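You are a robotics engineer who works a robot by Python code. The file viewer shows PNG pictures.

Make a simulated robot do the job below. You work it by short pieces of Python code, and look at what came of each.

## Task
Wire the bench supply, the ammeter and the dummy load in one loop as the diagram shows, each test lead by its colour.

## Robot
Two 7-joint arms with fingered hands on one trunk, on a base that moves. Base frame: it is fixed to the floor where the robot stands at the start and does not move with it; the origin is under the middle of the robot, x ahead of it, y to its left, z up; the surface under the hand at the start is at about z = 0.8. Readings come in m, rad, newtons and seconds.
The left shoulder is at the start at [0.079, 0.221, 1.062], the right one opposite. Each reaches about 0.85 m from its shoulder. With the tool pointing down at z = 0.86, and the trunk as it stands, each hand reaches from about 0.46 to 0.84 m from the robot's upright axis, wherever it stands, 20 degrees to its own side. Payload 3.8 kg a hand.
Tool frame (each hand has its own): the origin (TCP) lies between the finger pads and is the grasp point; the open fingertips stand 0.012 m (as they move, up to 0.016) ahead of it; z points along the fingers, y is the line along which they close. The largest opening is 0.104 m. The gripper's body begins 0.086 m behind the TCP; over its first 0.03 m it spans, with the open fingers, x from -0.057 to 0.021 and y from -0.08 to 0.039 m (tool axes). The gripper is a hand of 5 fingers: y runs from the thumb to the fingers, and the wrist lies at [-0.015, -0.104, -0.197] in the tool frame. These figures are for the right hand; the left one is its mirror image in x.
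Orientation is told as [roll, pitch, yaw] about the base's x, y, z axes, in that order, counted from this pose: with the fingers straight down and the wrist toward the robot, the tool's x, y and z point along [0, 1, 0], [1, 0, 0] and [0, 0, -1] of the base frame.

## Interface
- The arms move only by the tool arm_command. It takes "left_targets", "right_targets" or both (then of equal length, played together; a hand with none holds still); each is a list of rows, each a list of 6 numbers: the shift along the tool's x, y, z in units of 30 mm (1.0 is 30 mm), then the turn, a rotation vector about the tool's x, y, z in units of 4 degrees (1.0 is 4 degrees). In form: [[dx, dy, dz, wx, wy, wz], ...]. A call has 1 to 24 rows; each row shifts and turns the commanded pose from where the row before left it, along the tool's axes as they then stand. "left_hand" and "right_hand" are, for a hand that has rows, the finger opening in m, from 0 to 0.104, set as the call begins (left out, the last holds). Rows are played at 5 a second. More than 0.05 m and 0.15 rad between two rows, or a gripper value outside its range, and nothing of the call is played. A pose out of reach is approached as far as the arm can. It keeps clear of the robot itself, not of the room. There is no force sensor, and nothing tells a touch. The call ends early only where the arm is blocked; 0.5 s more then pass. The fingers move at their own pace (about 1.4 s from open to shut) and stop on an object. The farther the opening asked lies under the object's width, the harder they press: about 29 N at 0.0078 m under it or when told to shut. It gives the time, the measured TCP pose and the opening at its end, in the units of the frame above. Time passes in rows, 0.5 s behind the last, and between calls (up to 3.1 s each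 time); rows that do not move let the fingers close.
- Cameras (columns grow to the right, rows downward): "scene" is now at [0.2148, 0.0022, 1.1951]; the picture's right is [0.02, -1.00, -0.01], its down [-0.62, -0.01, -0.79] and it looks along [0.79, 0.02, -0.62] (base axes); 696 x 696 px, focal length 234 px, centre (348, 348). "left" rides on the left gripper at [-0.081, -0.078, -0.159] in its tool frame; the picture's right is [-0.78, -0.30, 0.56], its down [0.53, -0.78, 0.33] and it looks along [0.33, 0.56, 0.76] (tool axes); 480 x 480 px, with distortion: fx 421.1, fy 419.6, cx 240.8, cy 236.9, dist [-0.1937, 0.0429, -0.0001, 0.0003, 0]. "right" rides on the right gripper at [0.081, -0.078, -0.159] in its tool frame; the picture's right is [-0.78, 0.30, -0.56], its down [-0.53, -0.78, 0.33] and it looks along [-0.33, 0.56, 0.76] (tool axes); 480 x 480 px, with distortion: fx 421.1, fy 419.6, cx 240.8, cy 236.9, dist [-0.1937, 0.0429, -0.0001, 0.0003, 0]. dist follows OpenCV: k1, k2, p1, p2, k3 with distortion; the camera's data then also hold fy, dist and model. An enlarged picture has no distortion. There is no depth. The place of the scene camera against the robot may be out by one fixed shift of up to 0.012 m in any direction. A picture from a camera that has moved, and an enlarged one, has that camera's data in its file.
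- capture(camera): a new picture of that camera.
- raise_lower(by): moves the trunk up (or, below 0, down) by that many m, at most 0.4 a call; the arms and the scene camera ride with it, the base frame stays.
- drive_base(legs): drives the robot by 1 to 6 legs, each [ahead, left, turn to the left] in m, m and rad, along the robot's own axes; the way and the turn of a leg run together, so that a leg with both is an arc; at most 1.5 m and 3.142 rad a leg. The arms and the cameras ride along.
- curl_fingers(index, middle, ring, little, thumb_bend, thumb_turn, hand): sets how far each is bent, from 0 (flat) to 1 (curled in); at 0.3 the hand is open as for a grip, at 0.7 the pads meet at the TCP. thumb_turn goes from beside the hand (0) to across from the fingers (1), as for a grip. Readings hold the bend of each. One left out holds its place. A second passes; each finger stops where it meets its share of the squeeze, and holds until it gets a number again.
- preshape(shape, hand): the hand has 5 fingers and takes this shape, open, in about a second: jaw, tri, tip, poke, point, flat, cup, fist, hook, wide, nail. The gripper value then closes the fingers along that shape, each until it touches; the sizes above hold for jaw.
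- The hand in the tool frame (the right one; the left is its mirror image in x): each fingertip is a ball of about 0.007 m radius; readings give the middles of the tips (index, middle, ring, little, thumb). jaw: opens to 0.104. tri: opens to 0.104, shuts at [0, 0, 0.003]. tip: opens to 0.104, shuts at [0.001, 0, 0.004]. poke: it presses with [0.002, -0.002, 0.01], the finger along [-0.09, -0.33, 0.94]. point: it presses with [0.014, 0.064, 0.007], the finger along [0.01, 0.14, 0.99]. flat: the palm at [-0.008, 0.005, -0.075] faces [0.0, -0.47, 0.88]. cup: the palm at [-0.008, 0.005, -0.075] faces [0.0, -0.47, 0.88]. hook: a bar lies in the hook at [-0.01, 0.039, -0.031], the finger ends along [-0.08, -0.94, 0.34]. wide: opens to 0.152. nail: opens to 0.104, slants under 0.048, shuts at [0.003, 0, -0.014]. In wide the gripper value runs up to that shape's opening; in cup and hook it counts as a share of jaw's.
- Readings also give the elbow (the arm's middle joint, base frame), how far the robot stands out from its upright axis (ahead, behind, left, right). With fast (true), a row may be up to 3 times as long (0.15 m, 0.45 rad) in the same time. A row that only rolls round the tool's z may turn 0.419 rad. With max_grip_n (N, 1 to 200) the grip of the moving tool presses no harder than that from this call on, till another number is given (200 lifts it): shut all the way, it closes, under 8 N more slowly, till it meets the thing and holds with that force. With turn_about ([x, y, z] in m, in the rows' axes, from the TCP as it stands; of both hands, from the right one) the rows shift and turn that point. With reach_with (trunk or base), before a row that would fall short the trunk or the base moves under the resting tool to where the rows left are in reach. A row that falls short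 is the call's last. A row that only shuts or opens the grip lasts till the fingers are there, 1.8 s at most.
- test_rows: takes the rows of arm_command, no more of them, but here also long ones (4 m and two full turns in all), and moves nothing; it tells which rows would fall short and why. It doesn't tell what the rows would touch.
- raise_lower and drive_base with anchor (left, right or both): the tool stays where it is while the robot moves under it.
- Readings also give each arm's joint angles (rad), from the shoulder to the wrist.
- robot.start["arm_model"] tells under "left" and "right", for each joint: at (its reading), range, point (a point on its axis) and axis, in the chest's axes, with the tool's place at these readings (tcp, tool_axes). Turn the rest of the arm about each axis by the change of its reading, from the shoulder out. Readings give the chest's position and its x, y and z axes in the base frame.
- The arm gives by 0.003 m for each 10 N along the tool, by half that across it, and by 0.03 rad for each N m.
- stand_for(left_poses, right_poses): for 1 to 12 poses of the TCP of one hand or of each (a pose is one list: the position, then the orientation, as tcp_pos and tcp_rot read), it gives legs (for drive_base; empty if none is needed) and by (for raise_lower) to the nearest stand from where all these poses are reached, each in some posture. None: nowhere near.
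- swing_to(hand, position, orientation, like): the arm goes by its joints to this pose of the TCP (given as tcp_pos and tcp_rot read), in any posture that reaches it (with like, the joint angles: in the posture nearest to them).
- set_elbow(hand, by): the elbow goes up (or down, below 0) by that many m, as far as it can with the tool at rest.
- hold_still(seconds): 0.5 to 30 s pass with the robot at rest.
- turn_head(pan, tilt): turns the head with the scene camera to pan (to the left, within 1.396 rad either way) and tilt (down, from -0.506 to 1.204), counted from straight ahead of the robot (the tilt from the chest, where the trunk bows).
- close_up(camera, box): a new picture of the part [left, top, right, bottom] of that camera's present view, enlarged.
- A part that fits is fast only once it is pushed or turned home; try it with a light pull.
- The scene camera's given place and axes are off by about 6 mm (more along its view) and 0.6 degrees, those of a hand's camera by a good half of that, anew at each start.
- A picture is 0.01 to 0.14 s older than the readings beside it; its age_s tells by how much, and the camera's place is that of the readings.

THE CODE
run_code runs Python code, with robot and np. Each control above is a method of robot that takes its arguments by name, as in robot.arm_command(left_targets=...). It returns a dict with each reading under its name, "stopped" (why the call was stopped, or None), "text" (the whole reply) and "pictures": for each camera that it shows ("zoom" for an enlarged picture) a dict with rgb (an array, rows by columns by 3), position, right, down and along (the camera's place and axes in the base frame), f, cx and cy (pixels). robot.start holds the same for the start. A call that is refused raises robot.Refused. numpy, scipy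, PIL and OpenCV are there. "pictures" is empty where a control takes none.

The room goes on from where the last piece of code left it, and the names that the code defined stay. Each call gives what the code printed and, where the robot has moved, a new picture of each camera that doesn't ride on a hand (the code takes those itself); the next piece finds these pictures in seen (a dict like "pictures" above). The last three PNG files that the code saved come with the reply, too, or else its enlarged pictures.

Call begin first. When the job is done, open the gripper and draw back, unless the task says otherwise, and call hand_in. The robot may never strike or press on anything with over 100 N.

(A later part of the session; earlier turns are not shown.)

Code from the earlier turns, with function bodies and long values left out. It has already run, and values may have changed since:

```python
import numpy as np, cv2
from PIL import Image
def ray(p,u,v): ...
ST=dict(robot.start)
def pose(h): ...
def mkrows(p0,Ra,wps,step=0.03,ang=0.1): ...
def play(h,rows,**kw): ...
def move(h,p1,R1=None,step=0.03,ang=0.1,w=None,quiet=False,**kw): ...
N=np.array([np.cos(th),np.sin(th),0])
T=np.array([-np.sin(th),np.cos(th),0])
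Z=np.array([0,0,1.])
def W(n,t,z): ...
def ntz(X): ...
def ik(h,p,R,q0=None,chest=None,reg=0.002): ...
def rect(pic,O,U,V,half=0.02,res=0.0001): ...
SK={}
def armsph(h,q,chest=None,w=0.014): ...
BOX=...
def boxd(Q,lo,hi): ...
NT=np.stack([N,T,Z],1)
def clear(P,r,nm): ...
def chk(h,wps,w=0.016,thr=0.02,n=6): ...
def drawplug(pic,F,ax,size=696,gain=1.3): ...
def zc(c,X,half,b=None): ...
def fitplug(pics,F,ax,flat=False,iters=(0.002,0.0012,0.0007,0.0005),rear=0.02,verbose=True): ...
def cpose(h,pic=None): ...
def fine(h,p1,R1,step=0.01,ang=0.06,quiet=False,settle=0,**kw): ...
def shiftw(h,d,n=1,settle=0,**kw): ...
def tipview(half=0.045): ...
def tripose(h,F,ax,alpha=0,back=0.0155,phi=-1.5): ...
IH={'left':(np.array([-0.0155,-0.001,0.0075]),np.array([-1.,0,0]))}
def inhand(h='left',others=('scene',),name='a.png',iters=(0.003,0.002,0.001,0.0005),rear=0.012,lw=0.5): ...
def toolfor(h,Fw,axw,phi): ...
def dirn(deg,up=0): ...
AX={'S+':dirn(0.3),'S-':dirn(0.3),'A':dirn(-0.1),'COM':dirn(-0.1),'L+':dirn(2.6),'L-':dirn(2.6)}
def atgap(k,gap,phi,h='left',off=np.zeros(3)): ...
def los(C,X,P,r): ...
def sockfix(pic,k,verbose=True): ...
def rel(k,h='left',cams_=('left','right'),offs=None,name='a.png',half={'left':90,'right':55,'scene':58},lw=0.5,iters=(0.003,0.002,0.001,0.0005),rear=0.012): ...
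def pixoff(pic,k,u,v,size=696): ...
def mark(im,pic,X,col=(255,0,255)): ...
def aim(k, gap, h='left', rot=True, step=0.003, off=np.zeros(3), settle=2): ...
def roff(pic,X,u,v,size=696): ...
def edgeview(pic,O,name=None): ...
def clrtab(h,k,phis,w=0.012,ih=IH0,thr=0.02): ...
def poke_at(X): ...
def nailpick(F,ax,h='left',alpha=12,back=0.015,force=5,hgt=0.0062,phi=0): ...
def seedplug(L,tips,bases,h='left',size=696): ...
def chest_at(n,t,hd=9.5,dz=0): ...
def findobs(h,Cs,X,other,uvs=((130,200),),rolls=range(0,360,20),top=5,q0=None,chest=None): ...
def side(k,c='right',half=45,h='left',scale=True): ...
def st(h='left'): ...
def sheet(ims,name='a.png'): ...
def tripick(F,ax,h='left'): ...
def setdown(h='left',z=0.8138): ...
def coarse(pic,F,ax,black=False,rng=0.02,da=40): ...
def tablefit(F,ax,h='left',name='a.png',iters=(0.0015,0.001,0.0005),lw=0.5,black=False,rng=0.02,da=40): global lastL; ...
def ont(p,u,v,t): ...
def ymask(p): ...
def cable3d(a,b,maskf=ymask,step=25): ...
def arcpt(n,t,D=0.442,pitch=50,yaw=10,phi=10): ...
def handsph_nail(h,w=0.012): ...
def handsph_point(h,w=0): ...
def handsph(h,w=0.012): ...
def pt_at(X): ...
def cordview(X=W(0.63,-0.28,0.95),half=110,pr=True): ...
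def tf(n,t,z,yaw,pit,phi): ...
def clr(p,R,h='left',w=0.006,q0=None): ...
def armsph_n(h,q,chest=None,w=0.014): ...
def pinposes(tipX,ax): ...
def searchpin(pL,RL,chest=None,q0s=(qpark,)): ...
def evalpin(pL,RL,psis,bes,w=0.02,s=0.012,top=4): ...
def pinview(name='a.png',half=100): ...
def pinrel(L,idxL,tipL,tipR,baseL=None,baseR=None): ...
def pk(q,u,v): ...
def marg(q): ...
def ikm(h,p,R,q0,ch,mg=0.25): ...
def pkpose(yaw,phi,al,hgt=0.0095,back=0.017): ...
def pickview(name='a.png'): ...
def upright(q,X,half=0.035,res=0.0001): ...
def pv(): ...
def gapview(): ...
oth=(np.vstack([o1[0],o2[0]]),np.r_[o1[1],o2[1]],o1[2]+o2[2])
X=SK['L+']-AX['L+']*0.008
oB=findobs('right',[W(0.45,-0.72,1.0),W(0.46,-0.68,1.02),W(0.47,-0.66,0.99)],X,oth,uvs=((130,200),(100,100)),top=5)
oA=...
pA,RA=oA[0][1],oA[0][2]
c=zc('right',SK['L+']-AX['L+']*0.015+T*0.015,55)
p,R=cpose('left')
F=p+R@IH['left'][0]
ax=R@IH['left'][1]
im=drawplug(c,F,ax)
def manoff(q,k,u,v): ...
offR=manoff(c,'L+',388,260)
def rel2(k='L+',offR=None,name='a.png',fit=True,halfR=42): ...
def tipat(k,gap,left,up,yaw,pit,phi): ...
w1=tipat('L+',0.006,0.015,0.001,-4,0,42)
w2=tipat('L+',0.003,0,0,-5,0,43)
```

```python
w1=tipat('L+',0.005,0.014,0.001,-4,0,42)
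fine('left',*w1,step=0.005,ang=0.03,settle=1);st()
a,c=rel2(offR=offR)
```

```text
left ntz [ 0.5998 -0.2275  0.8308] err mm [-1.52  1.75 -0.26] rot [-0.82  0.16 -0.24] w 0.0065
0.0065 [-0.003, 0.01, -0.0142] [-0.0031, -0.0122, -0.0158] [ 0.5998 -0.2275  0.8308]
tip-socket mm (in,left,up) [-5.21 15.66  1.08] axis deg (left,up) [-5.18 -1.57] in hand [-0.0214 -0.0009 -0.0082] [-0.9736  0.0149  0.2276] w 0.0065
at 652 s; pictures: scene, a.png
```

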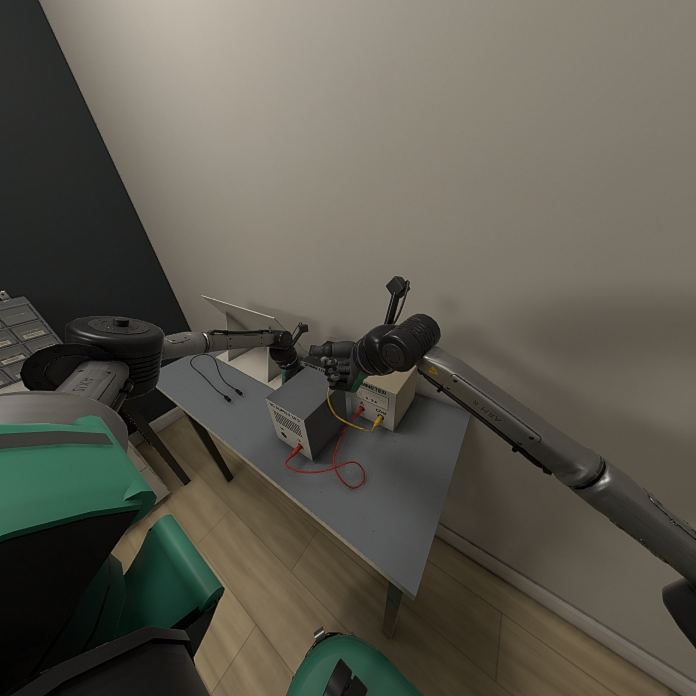

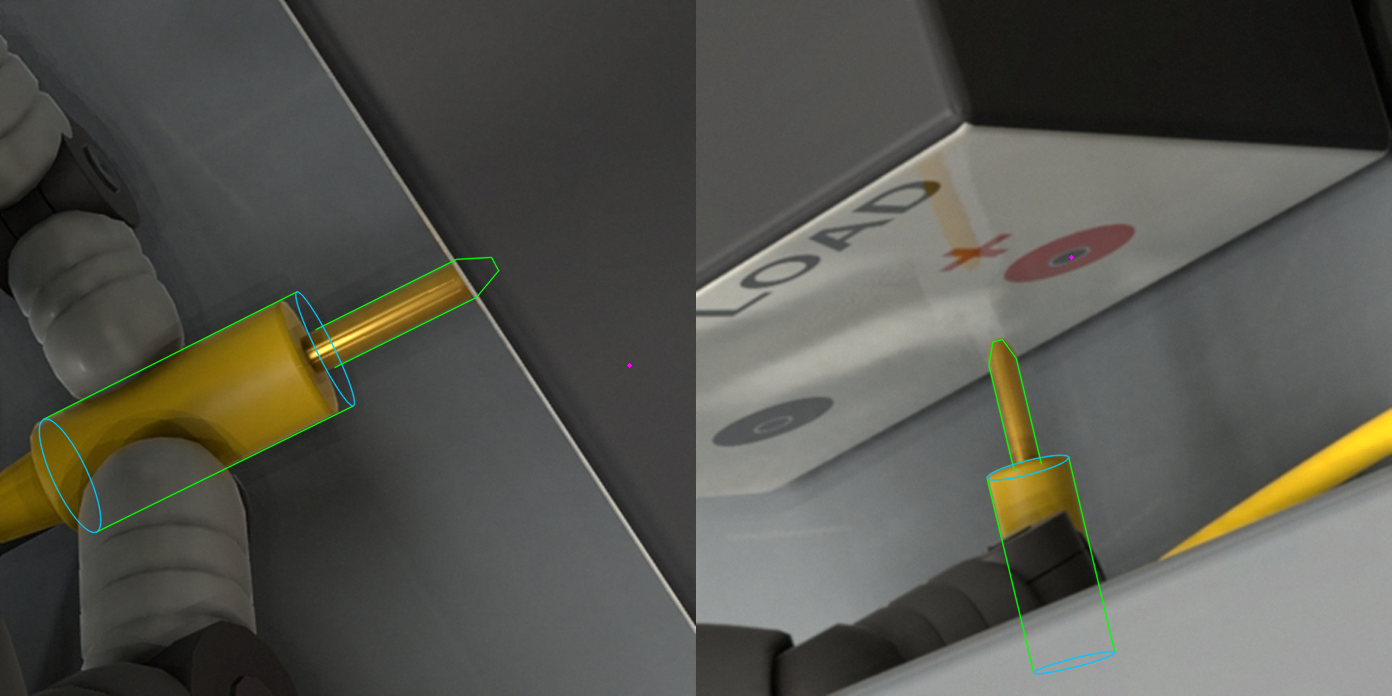

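```python
w2=tipat('L+',0.003,0.0,0.0,-2.5,0,44)
chk('left',[w2],w=0.006,thr=0.012)
fine('left',*w2,step=0.004,ang=0.02,settle=1);st()
a,c=rel2(offR=offR,halfR=40)
def sidev(c,k='L+',half=0.02):
    d=c['position']-SK[k];d-=AX[k]*(d@AX[k]);d/=np.linalg.norm(d);V=np.cross(AX[k],d)
    if V[2]>0:V=-V
    res=half/348;im=np.clip(rect(c,SK[k]-AX[k]*0.01,AX[k],V,half,res)*1.5,0,255).astype(np.uint8)[:696,:696].copy();kk=348;s_=0.001/res
    for s in range(-30,10,5):
        x=int(kk+(s+10)*s_);cv2.line(im,(x,20),(x,40 if s else 680),(0,255,0),1);cv2.putText(im,str(s),(x-10,15),0,0.4,(0,255,0),1)
    cv2.line(im,(0,kk),(696,kk),(0,255,255),1)
    print('V',ntz(V));return im
Image.fromarray(sidev(c)).save('b.png')
```

```text
chk {'supply': (-0.0002, 'thumb')} q [ 1.6   1.24 -2.    1.25  1.86 -0.92  1.61]
left ntz [ 0.605  -0.2406  0.8299] err mm [1.74 4.38 1.1 ] rot [-1.33  0.66  0.01] w 0.0052
0.0052 [-0.0023, 0.0105, -0.0131] [-0.0045, -0.0099, -0.0155] [ 0.605  -0.2406  0.8299]
tip-socket mm (in,left,up) [-1.29  5.35  0.01] axis deg (left,up) [-1.45 -1.67] in hand [-0.0211 -0.0004 -0.0085] [-0.9731  0.0402  0.2268] w 0.0052
V [ 0.0378 -0.8316 -0.5541]
at 654 s; pictures: scene, a.png, b.png
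```

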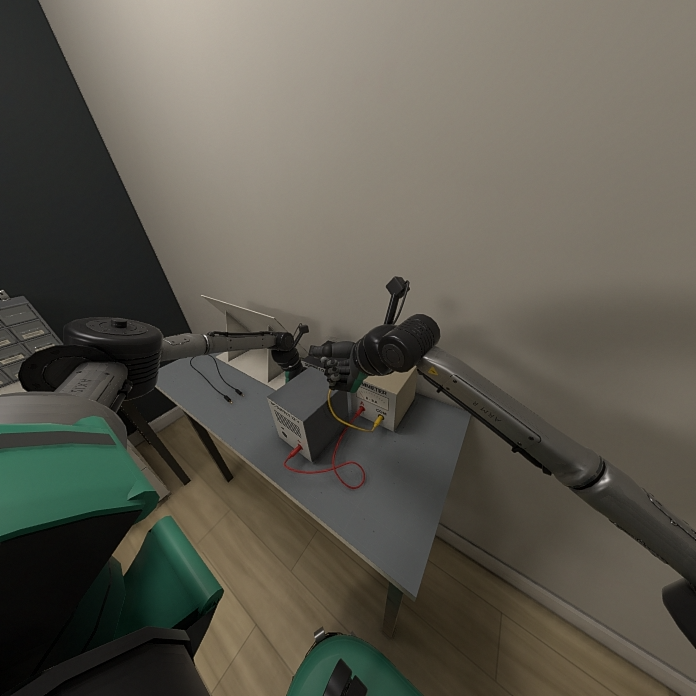

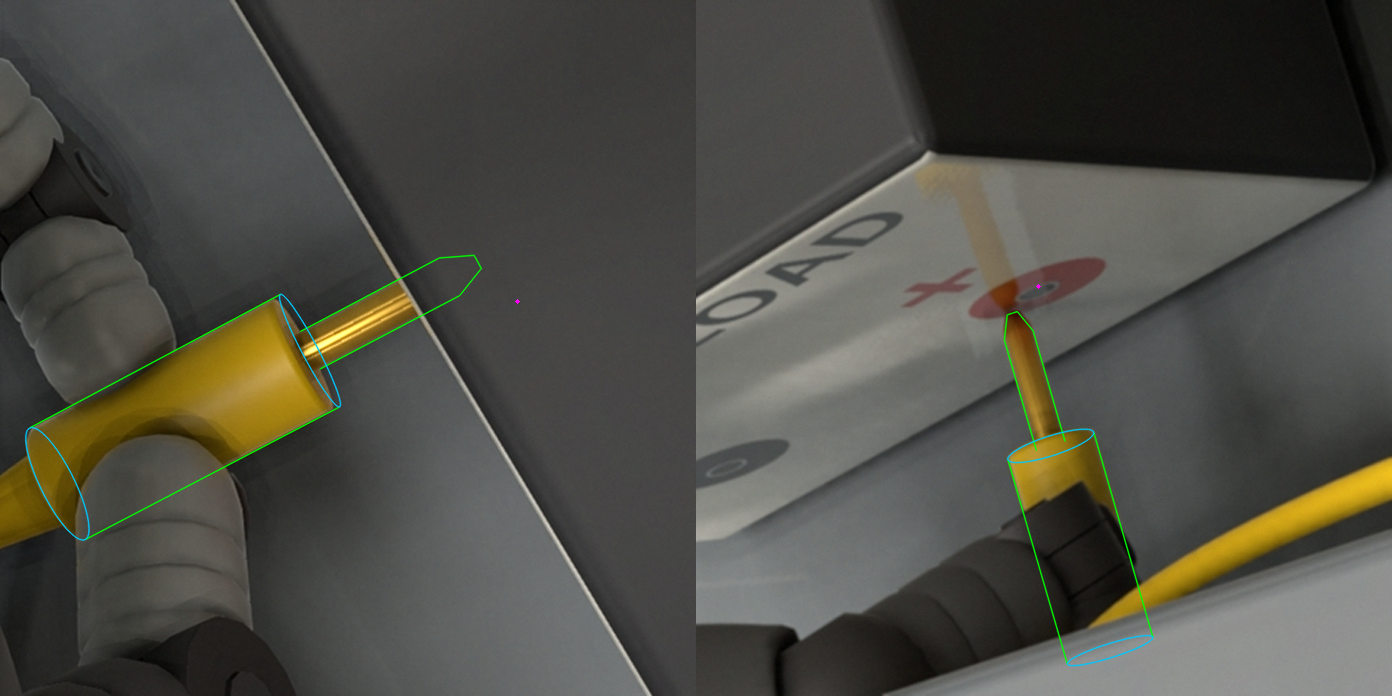

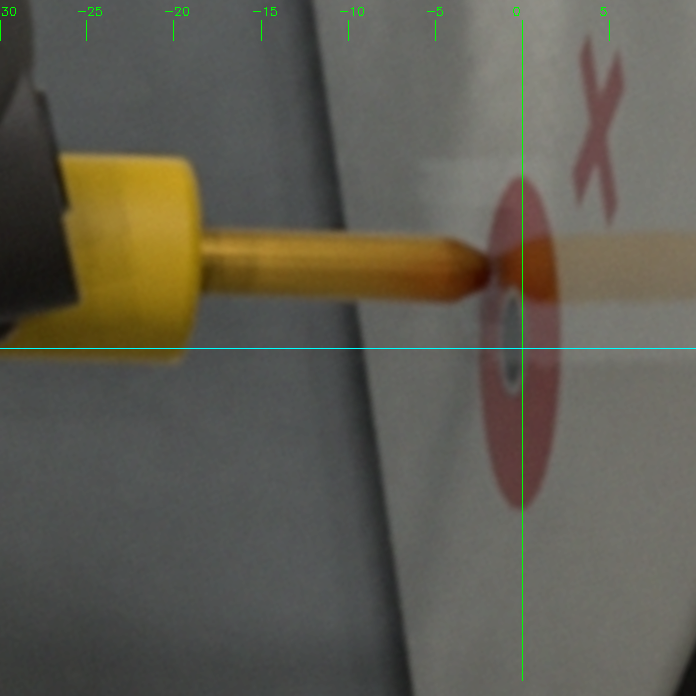

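```python
shiftw('left',T*0.006-N*0.001,n=2,settle=1);st()
a,c=rel2(offR=offR,halfR=40,fit=False)
Ph,rh,nh=handsph('left',0.006)
def det(p,R):
    q,e=ik('left',p,R);P,r,nm=armsph('left',q,w=0.006);Q=P@NT;d=boxd(Q,*BOX['supply'])-r;o=np.argsort(d)[:4];cc=clear(P,r,nm)
    return [(nm[i],round(d[i]*1e3,1),Q[i].round(3).tolist()) for i in o[:3]],cc['board'],cc['load']
for phi,yaw,pit in [(44,-2.5,0),(47,-2.5,0),(50,-2.5,0),(47,0,0),(47,3,-3),(50,3,-3),(47,-5,0),(47,0,-4),(53,0,0)]:
    print(phi,yaw,pit,det(*tipat('L+',0.001,0,0,yaw,pit,phi)))
```

```text
0.0052 [-0.0023, 0.0105, -0.0131] [-0.0038, -0.0111, -0.0154] [ 0.6051 -0.2392  0.8301]
tip-socket mm (in,left,up) [-1.19  6.59  0.34] axis deg (left,up) [-1.45 -1.58] in hand [-0.0211 -0.0004 -0.0085] [-0.9731  0.0402  0.2268] w 0.0052
44 -2.5 0 ([('thumb', np.float64(0.9), [0.593, -0.22, 0.9]), ('thumb', np.float64(1.9), [0.596, -0.234, 0.887]), ('flange', np.float64(3.3), [0.554, -0.222, 0.962])], (0.0449, 'wrist'), (0.0259, 'index'))
47 -2.5 0 ([('thumb', np.float64(2.0), [0.596, -0.232, 0.887]), ('thumb', np.float64(3.5), [0.593, -0.216, 0.899]), ('ring', np.float64(4.4), [0.572, -0.221, 0.85])], (0.0394, 'cam'), (0.0259, 'index'))
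50 -2.5 0 ([('thumb', np.float64(2.6), [0.596, -0.229, 0.886]), ('ring', np.float64(5.0), [0.572, -0.221, 0.849]), ('thumb', np.float64(6.2), [0.593, -0.213, 0.898])], (0.03, 'cam'), (0.0259, 'index'))
47 0 0 ([('thumb', np.float64(1.2), [0.592, -0.219, 0.899]), ('ring', np.float64(1.4), [0.572, -0.224, 0.85]), ('thumb', np.float64(1.7), [0.596, -0.234, 0.887])], (0.0387, 'cam'), (0.027, 'index'))
47 3 -3 ([('ring', np.float64(-2.3), [0.572, -0.228, 0.854]), ('little', np.float64(-0.5), [0.558, -0.226, 0.857]), ('thumb', np.float64(1.0), [0.595, -0.221, 0.902])], (0.0388, 'cam'), (0.0273, 'thumb'))
50 3 -3 ([('ring', np.float64(-1.7), [0.572, -0.227, 0.853]), ('little', np.float64(0.2), [0.557, -0.225, 0.856]), ('little', np.float64(2.8), [0.554, -0.222, 0.833])], (0.0294, 'cam'), (0.0274, 'thumb'))
47 -5 0 ([('thumb', np.float64(2.7), [0.596, -0.23, 0.887]), ('thumb', np.float64(5.8), [0.594, -0.214, 0.899]), ('ring', np.float64(7.4), [0.573, -0.218, 0.85])], (0.0395, 'wrist'), (0.023, 'index'))
47 0 -4 ([('ring', np.float64(1.4), [0.573, -0.224, 0.855]), ('little', np.float64(4.0), [0.559, -0.222, 0.858]), ('thumb', np.float64(4.2), [0.597, -0.218, 0.903])], (0.0337, 'wrist'), (0.0277, 'thumb'))
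53 0 0 ([('thumb', np.float64(2.3), [0.595, -0.229, 0.886]), ('ring', np.float64(2.4), [0.572, -0.223, 0.848]), ('little', np.float64(5.2), [0.557, -0.22, 0.85])], (0.0202, 'cam'), (0.0269, 'index'))
at 654 s; pictures: scene, a.png
```

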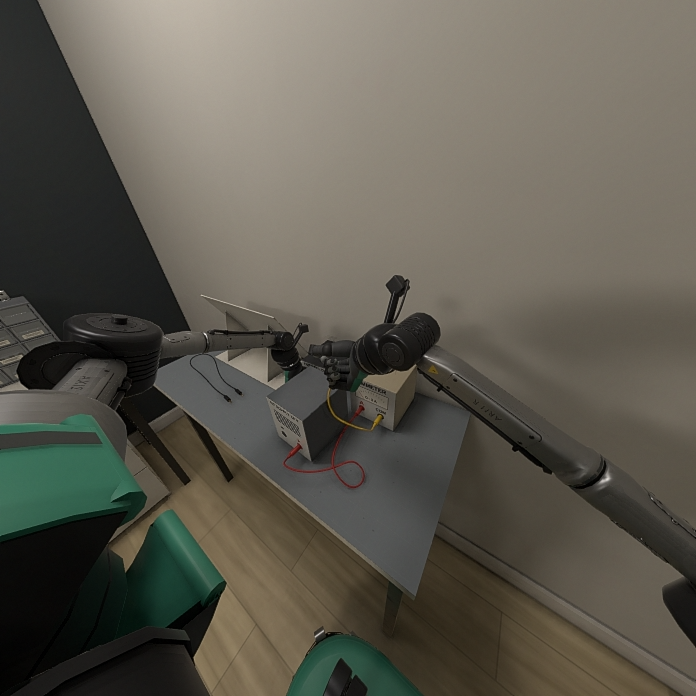

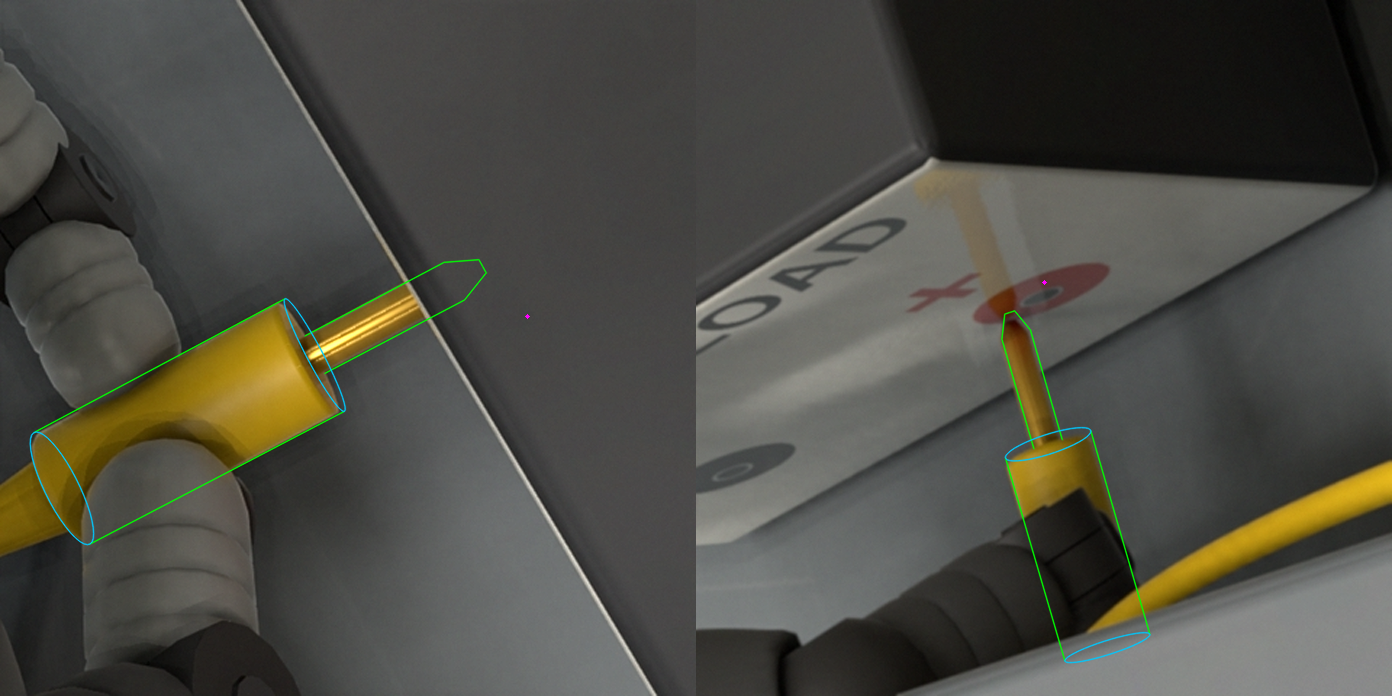

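```python
shiftw('left',T*0.005-N*0.0005,n=2,settle=1);st()
for phi,yaw,pit in [(52,-4,-3),(52,-4,0),(55,-4,-3),(55,-3,-5),(52,-2,-5)]:
    print(phi,yaw,pit,det(*tipat('L+',0.001,0,0,yaw,pit,phi)))
for phi in (48,52): print('home',phi,det(*tipat('L+',-0.018,0,0,0,0,phi)))
w1=tipat('L+',0.0025,0.010,0.0,-4,-3,52)
chk('left',[w1],w=0.006,thr=0.015)
fine('left',*w1,step=0.004,ang=0.03,settle=1);st()
def rel3(k='L+',name='a.png',fit=True):
    global offR
    c=zc('right',SK[k]-AX[k]*0.01,40);off,sc,_=sockfix(c,k,False)
    if sc>0.8:offR=off
    print('score',round(float(sc),2),ntz(offR)*1e3)
    a,c=rel2(k,offR=offR,halfR=40,fit=fit,name='c.png')
    p,R=cpose('left');F=p+R@IH['left'][0];ax=R@IH['left'][1]
    sheet([drawplug(a,F,ax,gain=1.5),sidev(c,k)],name);return a,c
a,c=rel3()
```

```text
0.005 [-0.0023, 0.0105, -0.0131] [-0.0038, -0.0111, -0.0154] [ 0.6039 -0.2361  0.8293]
52 -4 -3 ([('thumb', np.float64(6.1), [0.599, -0.226, 0.888]), ('ring', np.float64(7.1), [0.573, -0.218, 0.852]), ('middle', np.float64(9.9), [0.59, -0.217, 0.851])], (0.0271, 'cam'), (0.0238, 'index'))
52 -4 0 ([('thumb', np.float64(3.9), [0.596, -0.226, 0.886]), ('ring', np.float64(7.1), [0.573, -0.218, 0.849]), ('thumb', np.float64(8.1), [0.599, -0.236, 0.876])], (0.0245, 'cam'), (0.0241, 'index'))
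55 -4 -3 ([('thumb', np.float64(7.2), [0.599, -0.224, 0.888]), ('ring', np.float64(7.6), [0.573, -0.218, 0.852]), ('thumb', np.float64(10.2), [0.601, -0.234, 0.878])], (0.0181, 'cam'), (0.0239, 'index'))
55 -3 -5 ([('ring', np.float64(6.4), [0.574, -0.219, 0.854]), ('thumb', np.float64(8.2), [0.6, -0.225, 0.889]), ('middle', np.float64(9.5), [0.59, -0.218, 0.852])], (0.0194, 'cam'), (0.0249, 'index'))
52 -2 -5 ([('ring', np.float64(4.7), [0.573, -0.221, 0.855]), ('thumb', np.float64(6.9), [0.6, -0.228, 0.89]), ('little', np.float64(8.0), [0.559, -0.218, 0.858])], (0.0261, 'wrist'), (0.0258, 'index'))
home 48 ([('little', np.float64(5.0), [0.576, -0.22, 0.852]), ('ring', np.float64(5.6), [0.591, -0.223, 0.85]), ('flange', np.float64(7.2), [0.572, -0.216, 0.961])], (0.0324, 'wrist'), (0.008, 'index'))
home 52 ([('little', np.float64(5.9), [0.576, -0.22, 0.851]), ('ring', np.float64(6.2), [0.591, -0.222, 0.849]), ('little', np.float64(7.8), [0.575, -0.217, 0.828])], (0.0275, 'cam'), (0.008, 'index'))
chk {'table': (0.0107, 'index'), 'supply': (0.0042, 'thumb')} q [ 1.54  1.16 -1.98  1.01  2.15 -1.04  1.33]
left ntz [ 0.6026 -0.2345  0.8303] err mm [-0.43  1.   -1.5 ] rot [ 0.74 -0.44 -0.  ] w 0.0055
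0.0055 [-0.0023, 0.0105, -0.0131] [-0.0031, -0.0103, -0.0157] [ 0.6026 -0.2345  0.8303]
score 0.88 [1.2868 0.7169 0.8354]
tip-socket mm (in,left,up) [-0.21  9.03  1.53] axis deg (left,up) [-5.05  1.53] in hand [-0.0239 -0.0023 -0.0077] [-0.9799 -0.0277  0.1977] w 0.0055
V [ 0.0377 -0.8307 -0.5554]
at 663 s; pictures: scene, c.png, a.png
```

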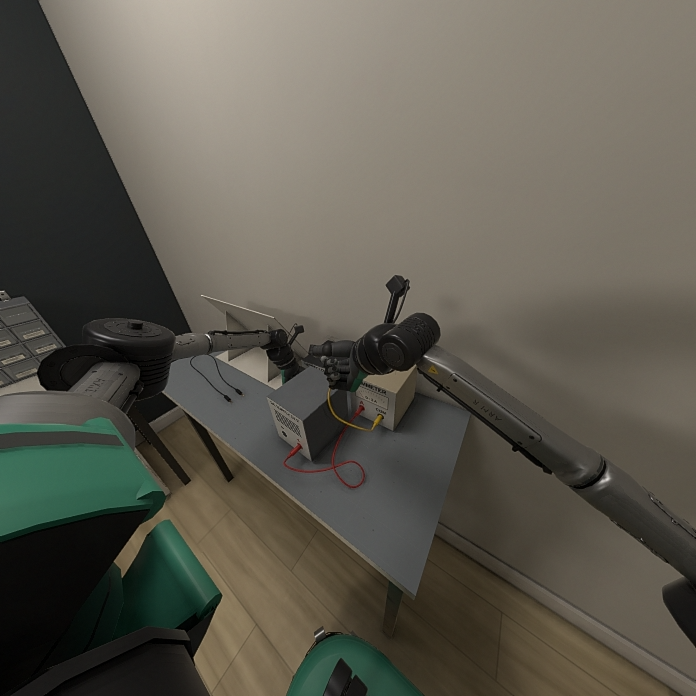

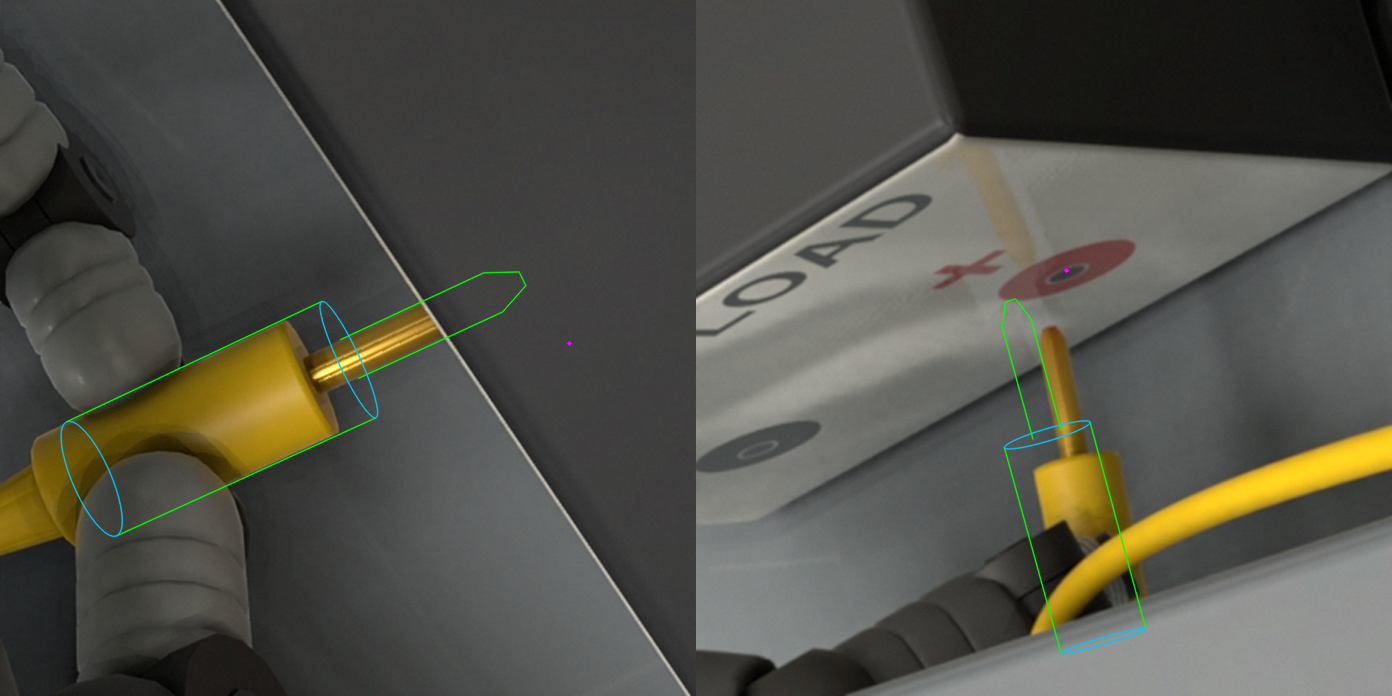

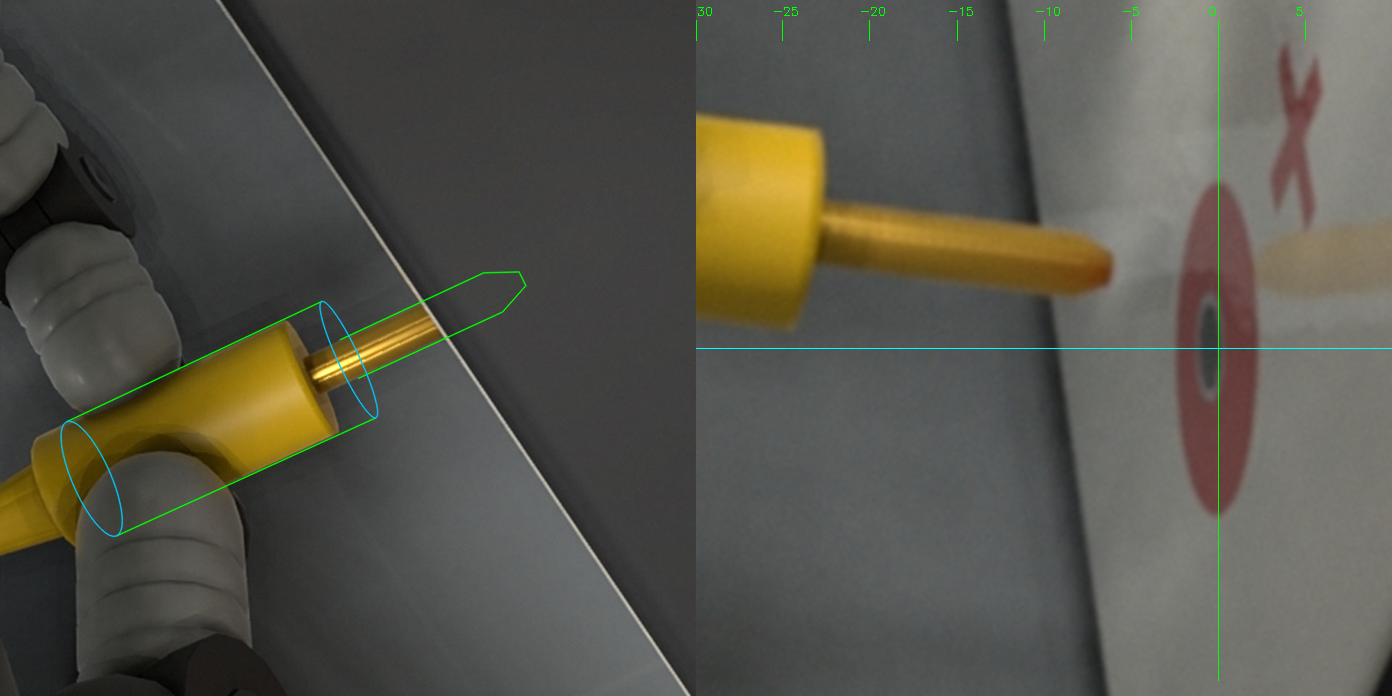

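```python
cA=c;aA=a
oBs=[x for x in oB if ntz(x[1])[2]>0.96][0];pB,RB=oBs[1],oBs[2]
via=(W(0.44,-0.49,1.06),RB)
if not chk('right',[via,(pB,RB)]):
    p0,Ra=pose('right');play('right',mkrows(p0,Ra,[via,(pB,RB)],0.045,0.14))
cB=zc('right',SK['L+']-AX['L+']*0.01,40);off,sc,_=sockfix(cB,'L+')
cB2=dict(cB);cB2['position']=cB['position']+off
sheet([np.clip(cv2.resize(cB['rgb'],(696,696),interpolation=cv2.INTER_CUBIC)*1.5,0,255).astype(np.uint8),sidev(cB2)]);st()
```

```text
chk {} q [ 0.52  0.37 -1.18  2.04 -2.57  0.6  -0.33]
right socket L+ score 0.96 r 0.01 rms 0.3 shift mm [ 0.44 -0.19 -0.02]
V [ 0.0177 -0.3903 -0.9205]
0.0054 [-0.0023, 0.0105, -0.0131] [-0.0031, -0.0103, -0.0157] [ 0.6027 -0.2346  0.8304]
at 665 s; pictures: scene, a.png
```

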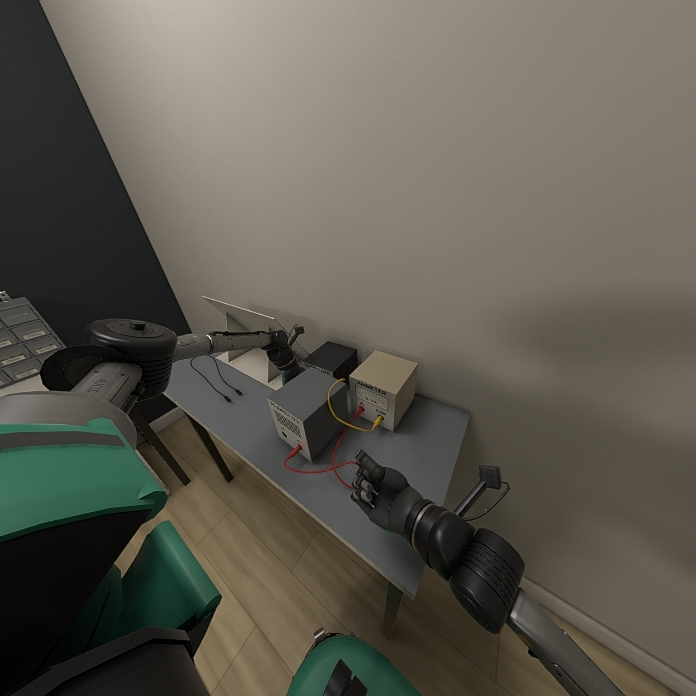

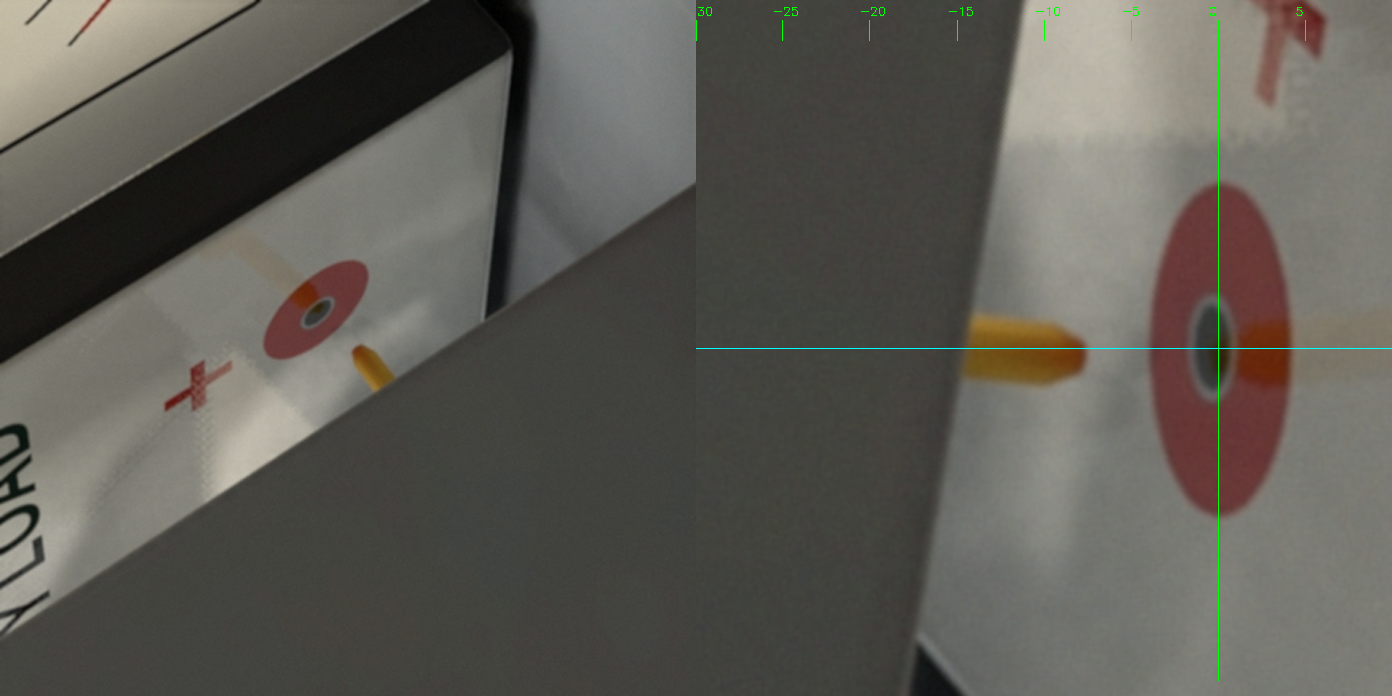

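```python
kL='L+';Lf=np.cross(Z,AX[kL])
p0=cpose('left')[0]
shiftw('left',AX[kL]*0.0015-Lf*0.0081+Z*0.004,n=4,settle=1);st()
print(ntz(cpose('left')[0]-p0)*1e3)
def vB(ref):
    q=zc('right',SK[kL]-AX[kL]*0.01,40,b=ref[0]) if False else None
    z=robot.close_up(camera='right',box=ref['box'])['pictures']['zoom'];q=dict(ref['pic']);q['rgb']=z['rgb'];return q
```

```text
0.0049 [-0.0035, 0.0099, -0.0134] [-0.0031, -0.0103, -0.0157] [ 0.6035 -0.2415  0.8357]
[ 0.8629 -6.9095  5.3321]
at 667 s; pictures: scene
```

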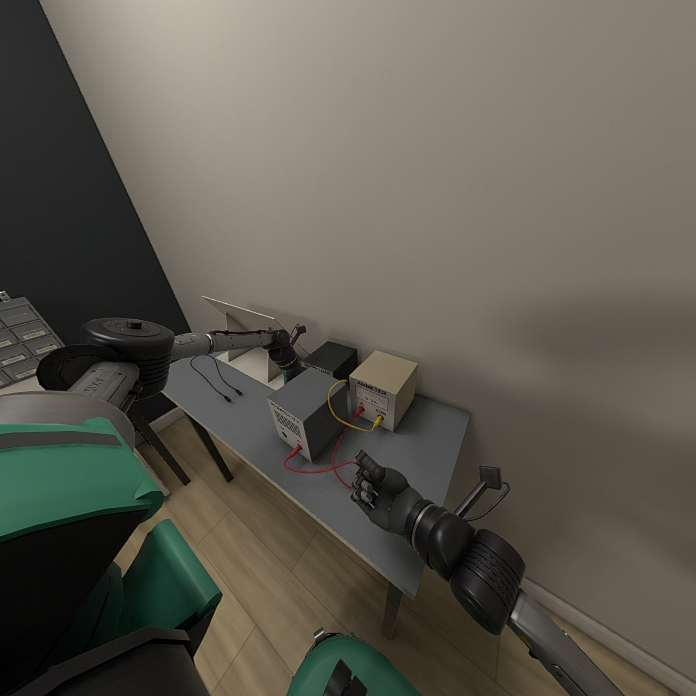

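```python
def lookB(name='a.png'):
    q=zc('right',SK[kL]-AX[kL]*0.01,40);off,sc,_=sockfix(q,kL,False)
    if sc>0.8:q['position']=q['position']+off
    p,R=cpose('left');a=zc('left',p+R@np.array([-0.015,0,-0.01]),75)
    print('score',round(float(sc),2),'w',ST['left_width'],ntz(p))
    sheet([np.clip(cv2.resize(a['rgb'],(696,696),interpolation=cv2.INTER_CUBIC)*1.5,0,255).astype(np.uint8),sidev(q,kL)],name)
lookB()
```

```text
score 0.92 w 0.0049 [ 0.6035 -0.2415  0.8357]
V [ 0.0177 -0.3899 -0.9207]
at 667 s; pictures: a.png
```

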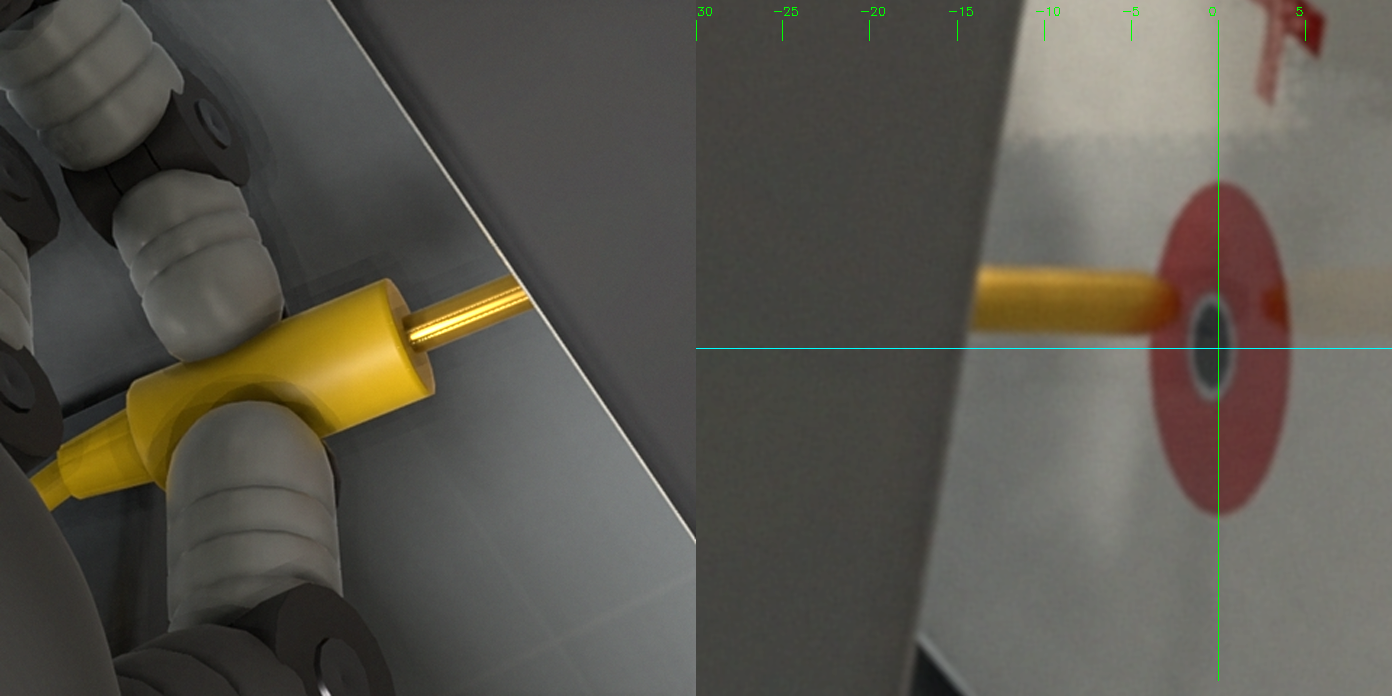

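```python
shiftw('left',AX[kL]*0.0005-Lf*0.0006-Z*0.0023,n=1,settle=1);st()
lookB()
```

```text
0.0053 [-0.0035, 0.0099, -0.0134] [-0.0031, -0.0103, -0.0157] [ 0.6018 -0.2434  0.8335]
score 0.91 w 0.0053 [ 0.6018 -0.2434  0.8335]
V [ 0.0177 -0.3899 -0.9207]
at 668 s; pictures: scene, a.png
```

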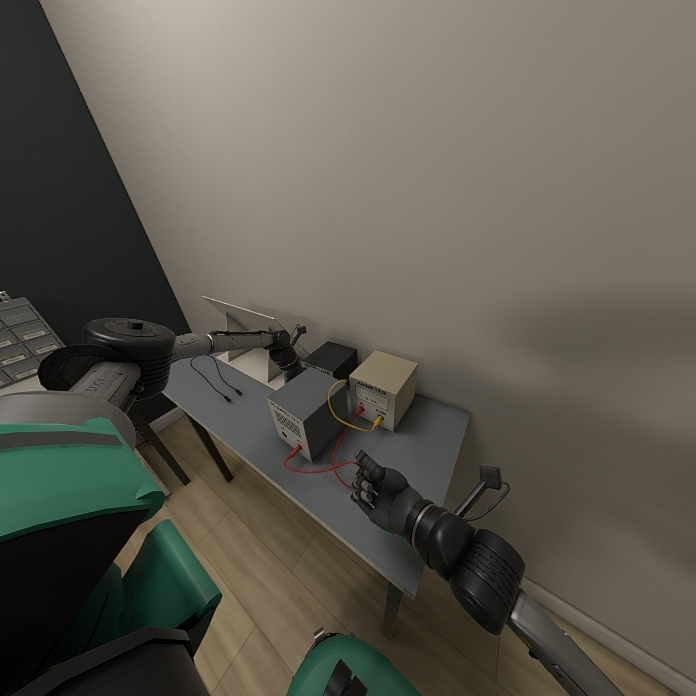

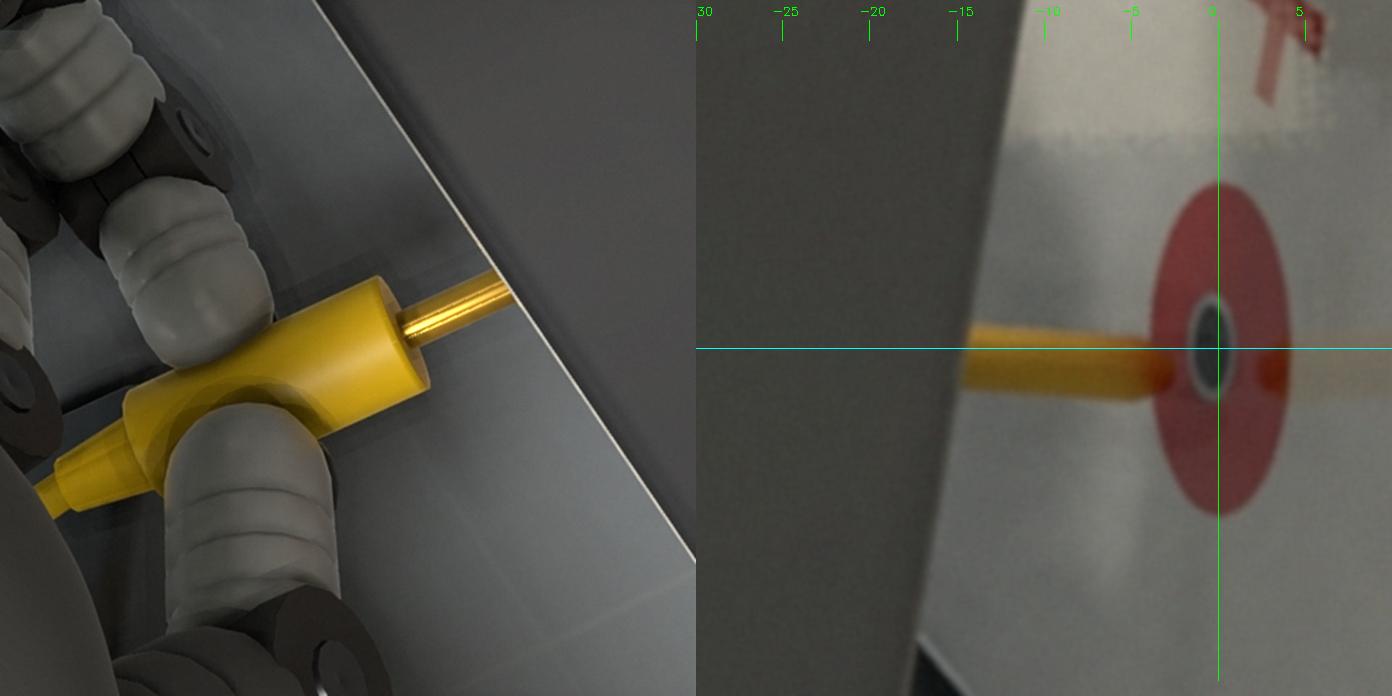

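```python
shiftw('left',AX[kL]*0.001+Z*0.0009,n=1,settle=1);st()
lookB()
```

```text
0.0053 [-0.0035, 0.0099, -0.0134] [-0.0031, -0.0103, -0.0157] [ 0.6034 -0.2437  0.8338]
score 0.92 w 0.0053 [ 0.6034 -0.2437  0.8338]
V [ 0.0177 -0.3899 -0.9207]
at 668 s; pictures: scene, a.png
```

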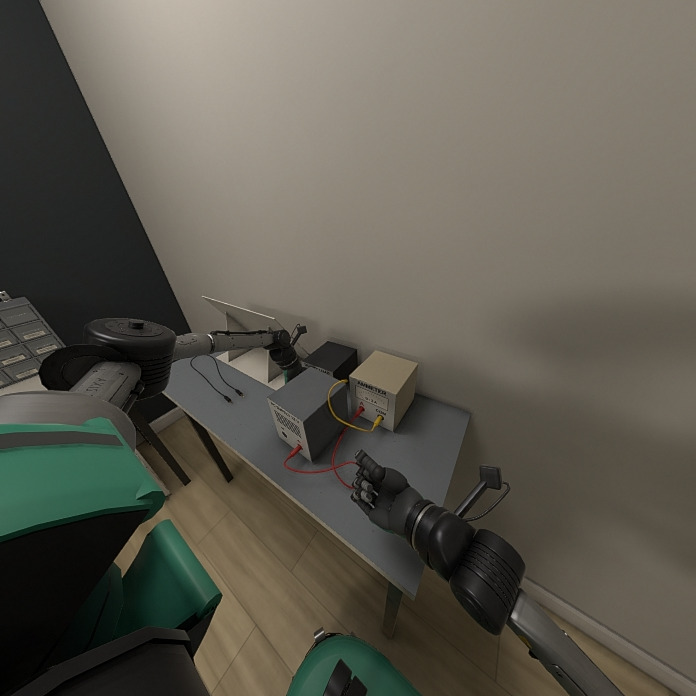

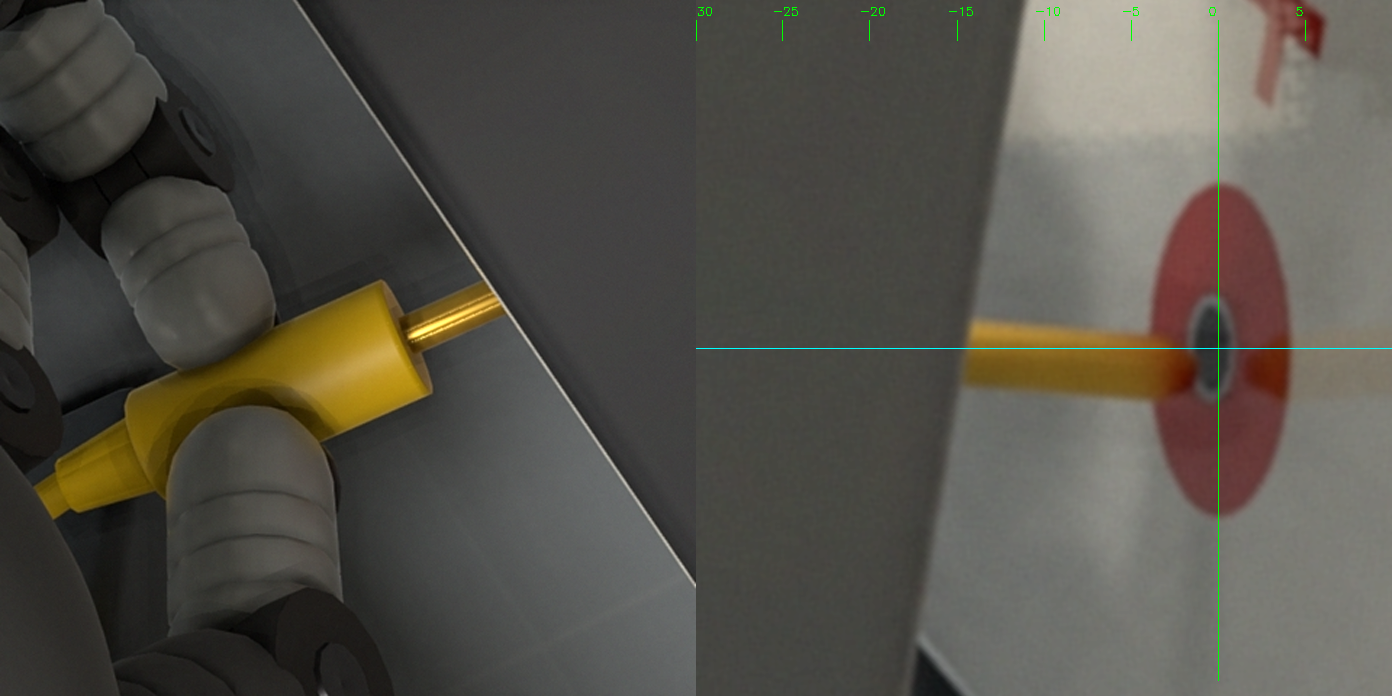

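```python
shiftw('left',Lf*0.0003+Z*0.0011,n=1,settle=2);st()
lookB()
```

```text
0.0051 [-0.0035, 0.0099, -0.0134] [-0.0031, -0.0103, -0.0157] [ 0.605  -0.2432  0.836 ]
score 0.92 w 0.0051 [ 0.605  -0.2432  0.836 ]
V [ 0.0177 -0.39   -0.9206]
at 669 s; pictures: scene, a.png
```

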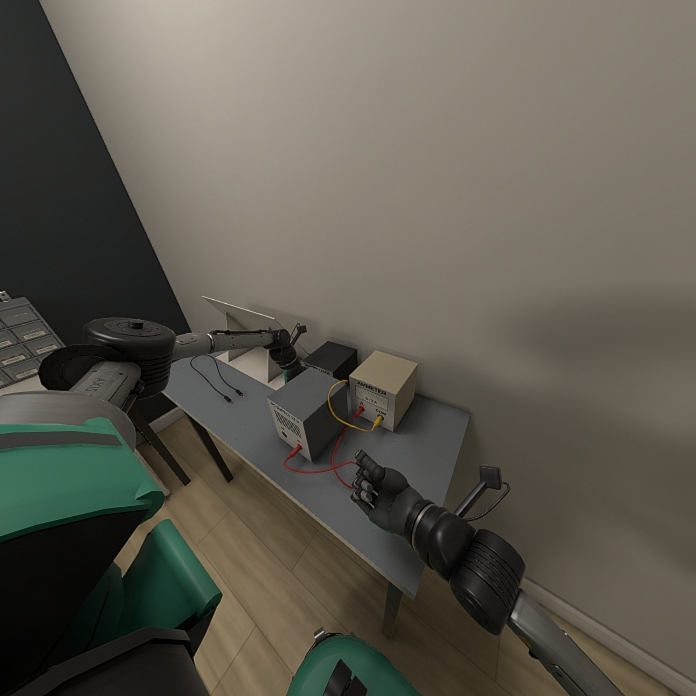

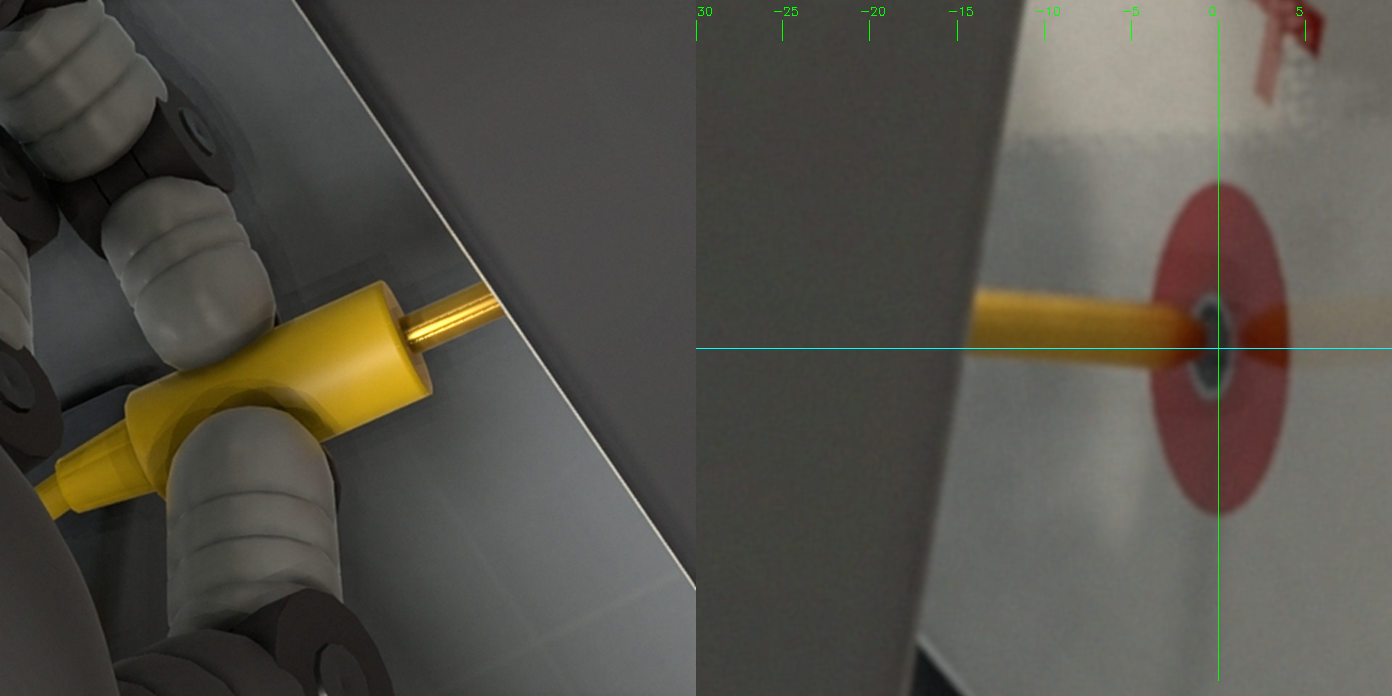

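```python
shiftw('left',AX[kL]*0.005-Lf*0.0005-Z*0.0003,n=4,settle=1);st()
lookB()
```

```text
0.0051 [-0.0035, 0.0099, -0.0134] [-0.0031, -0.0103, -0.0157] [ 0.6081 -0.243   0.8347]
score 0.92 w 0.0051 [ 0.6081 -0.243   0.8347]
V [ 0.0177 -0.3902 -0.9206]
at 670 s; pictures: scene, a.png
```

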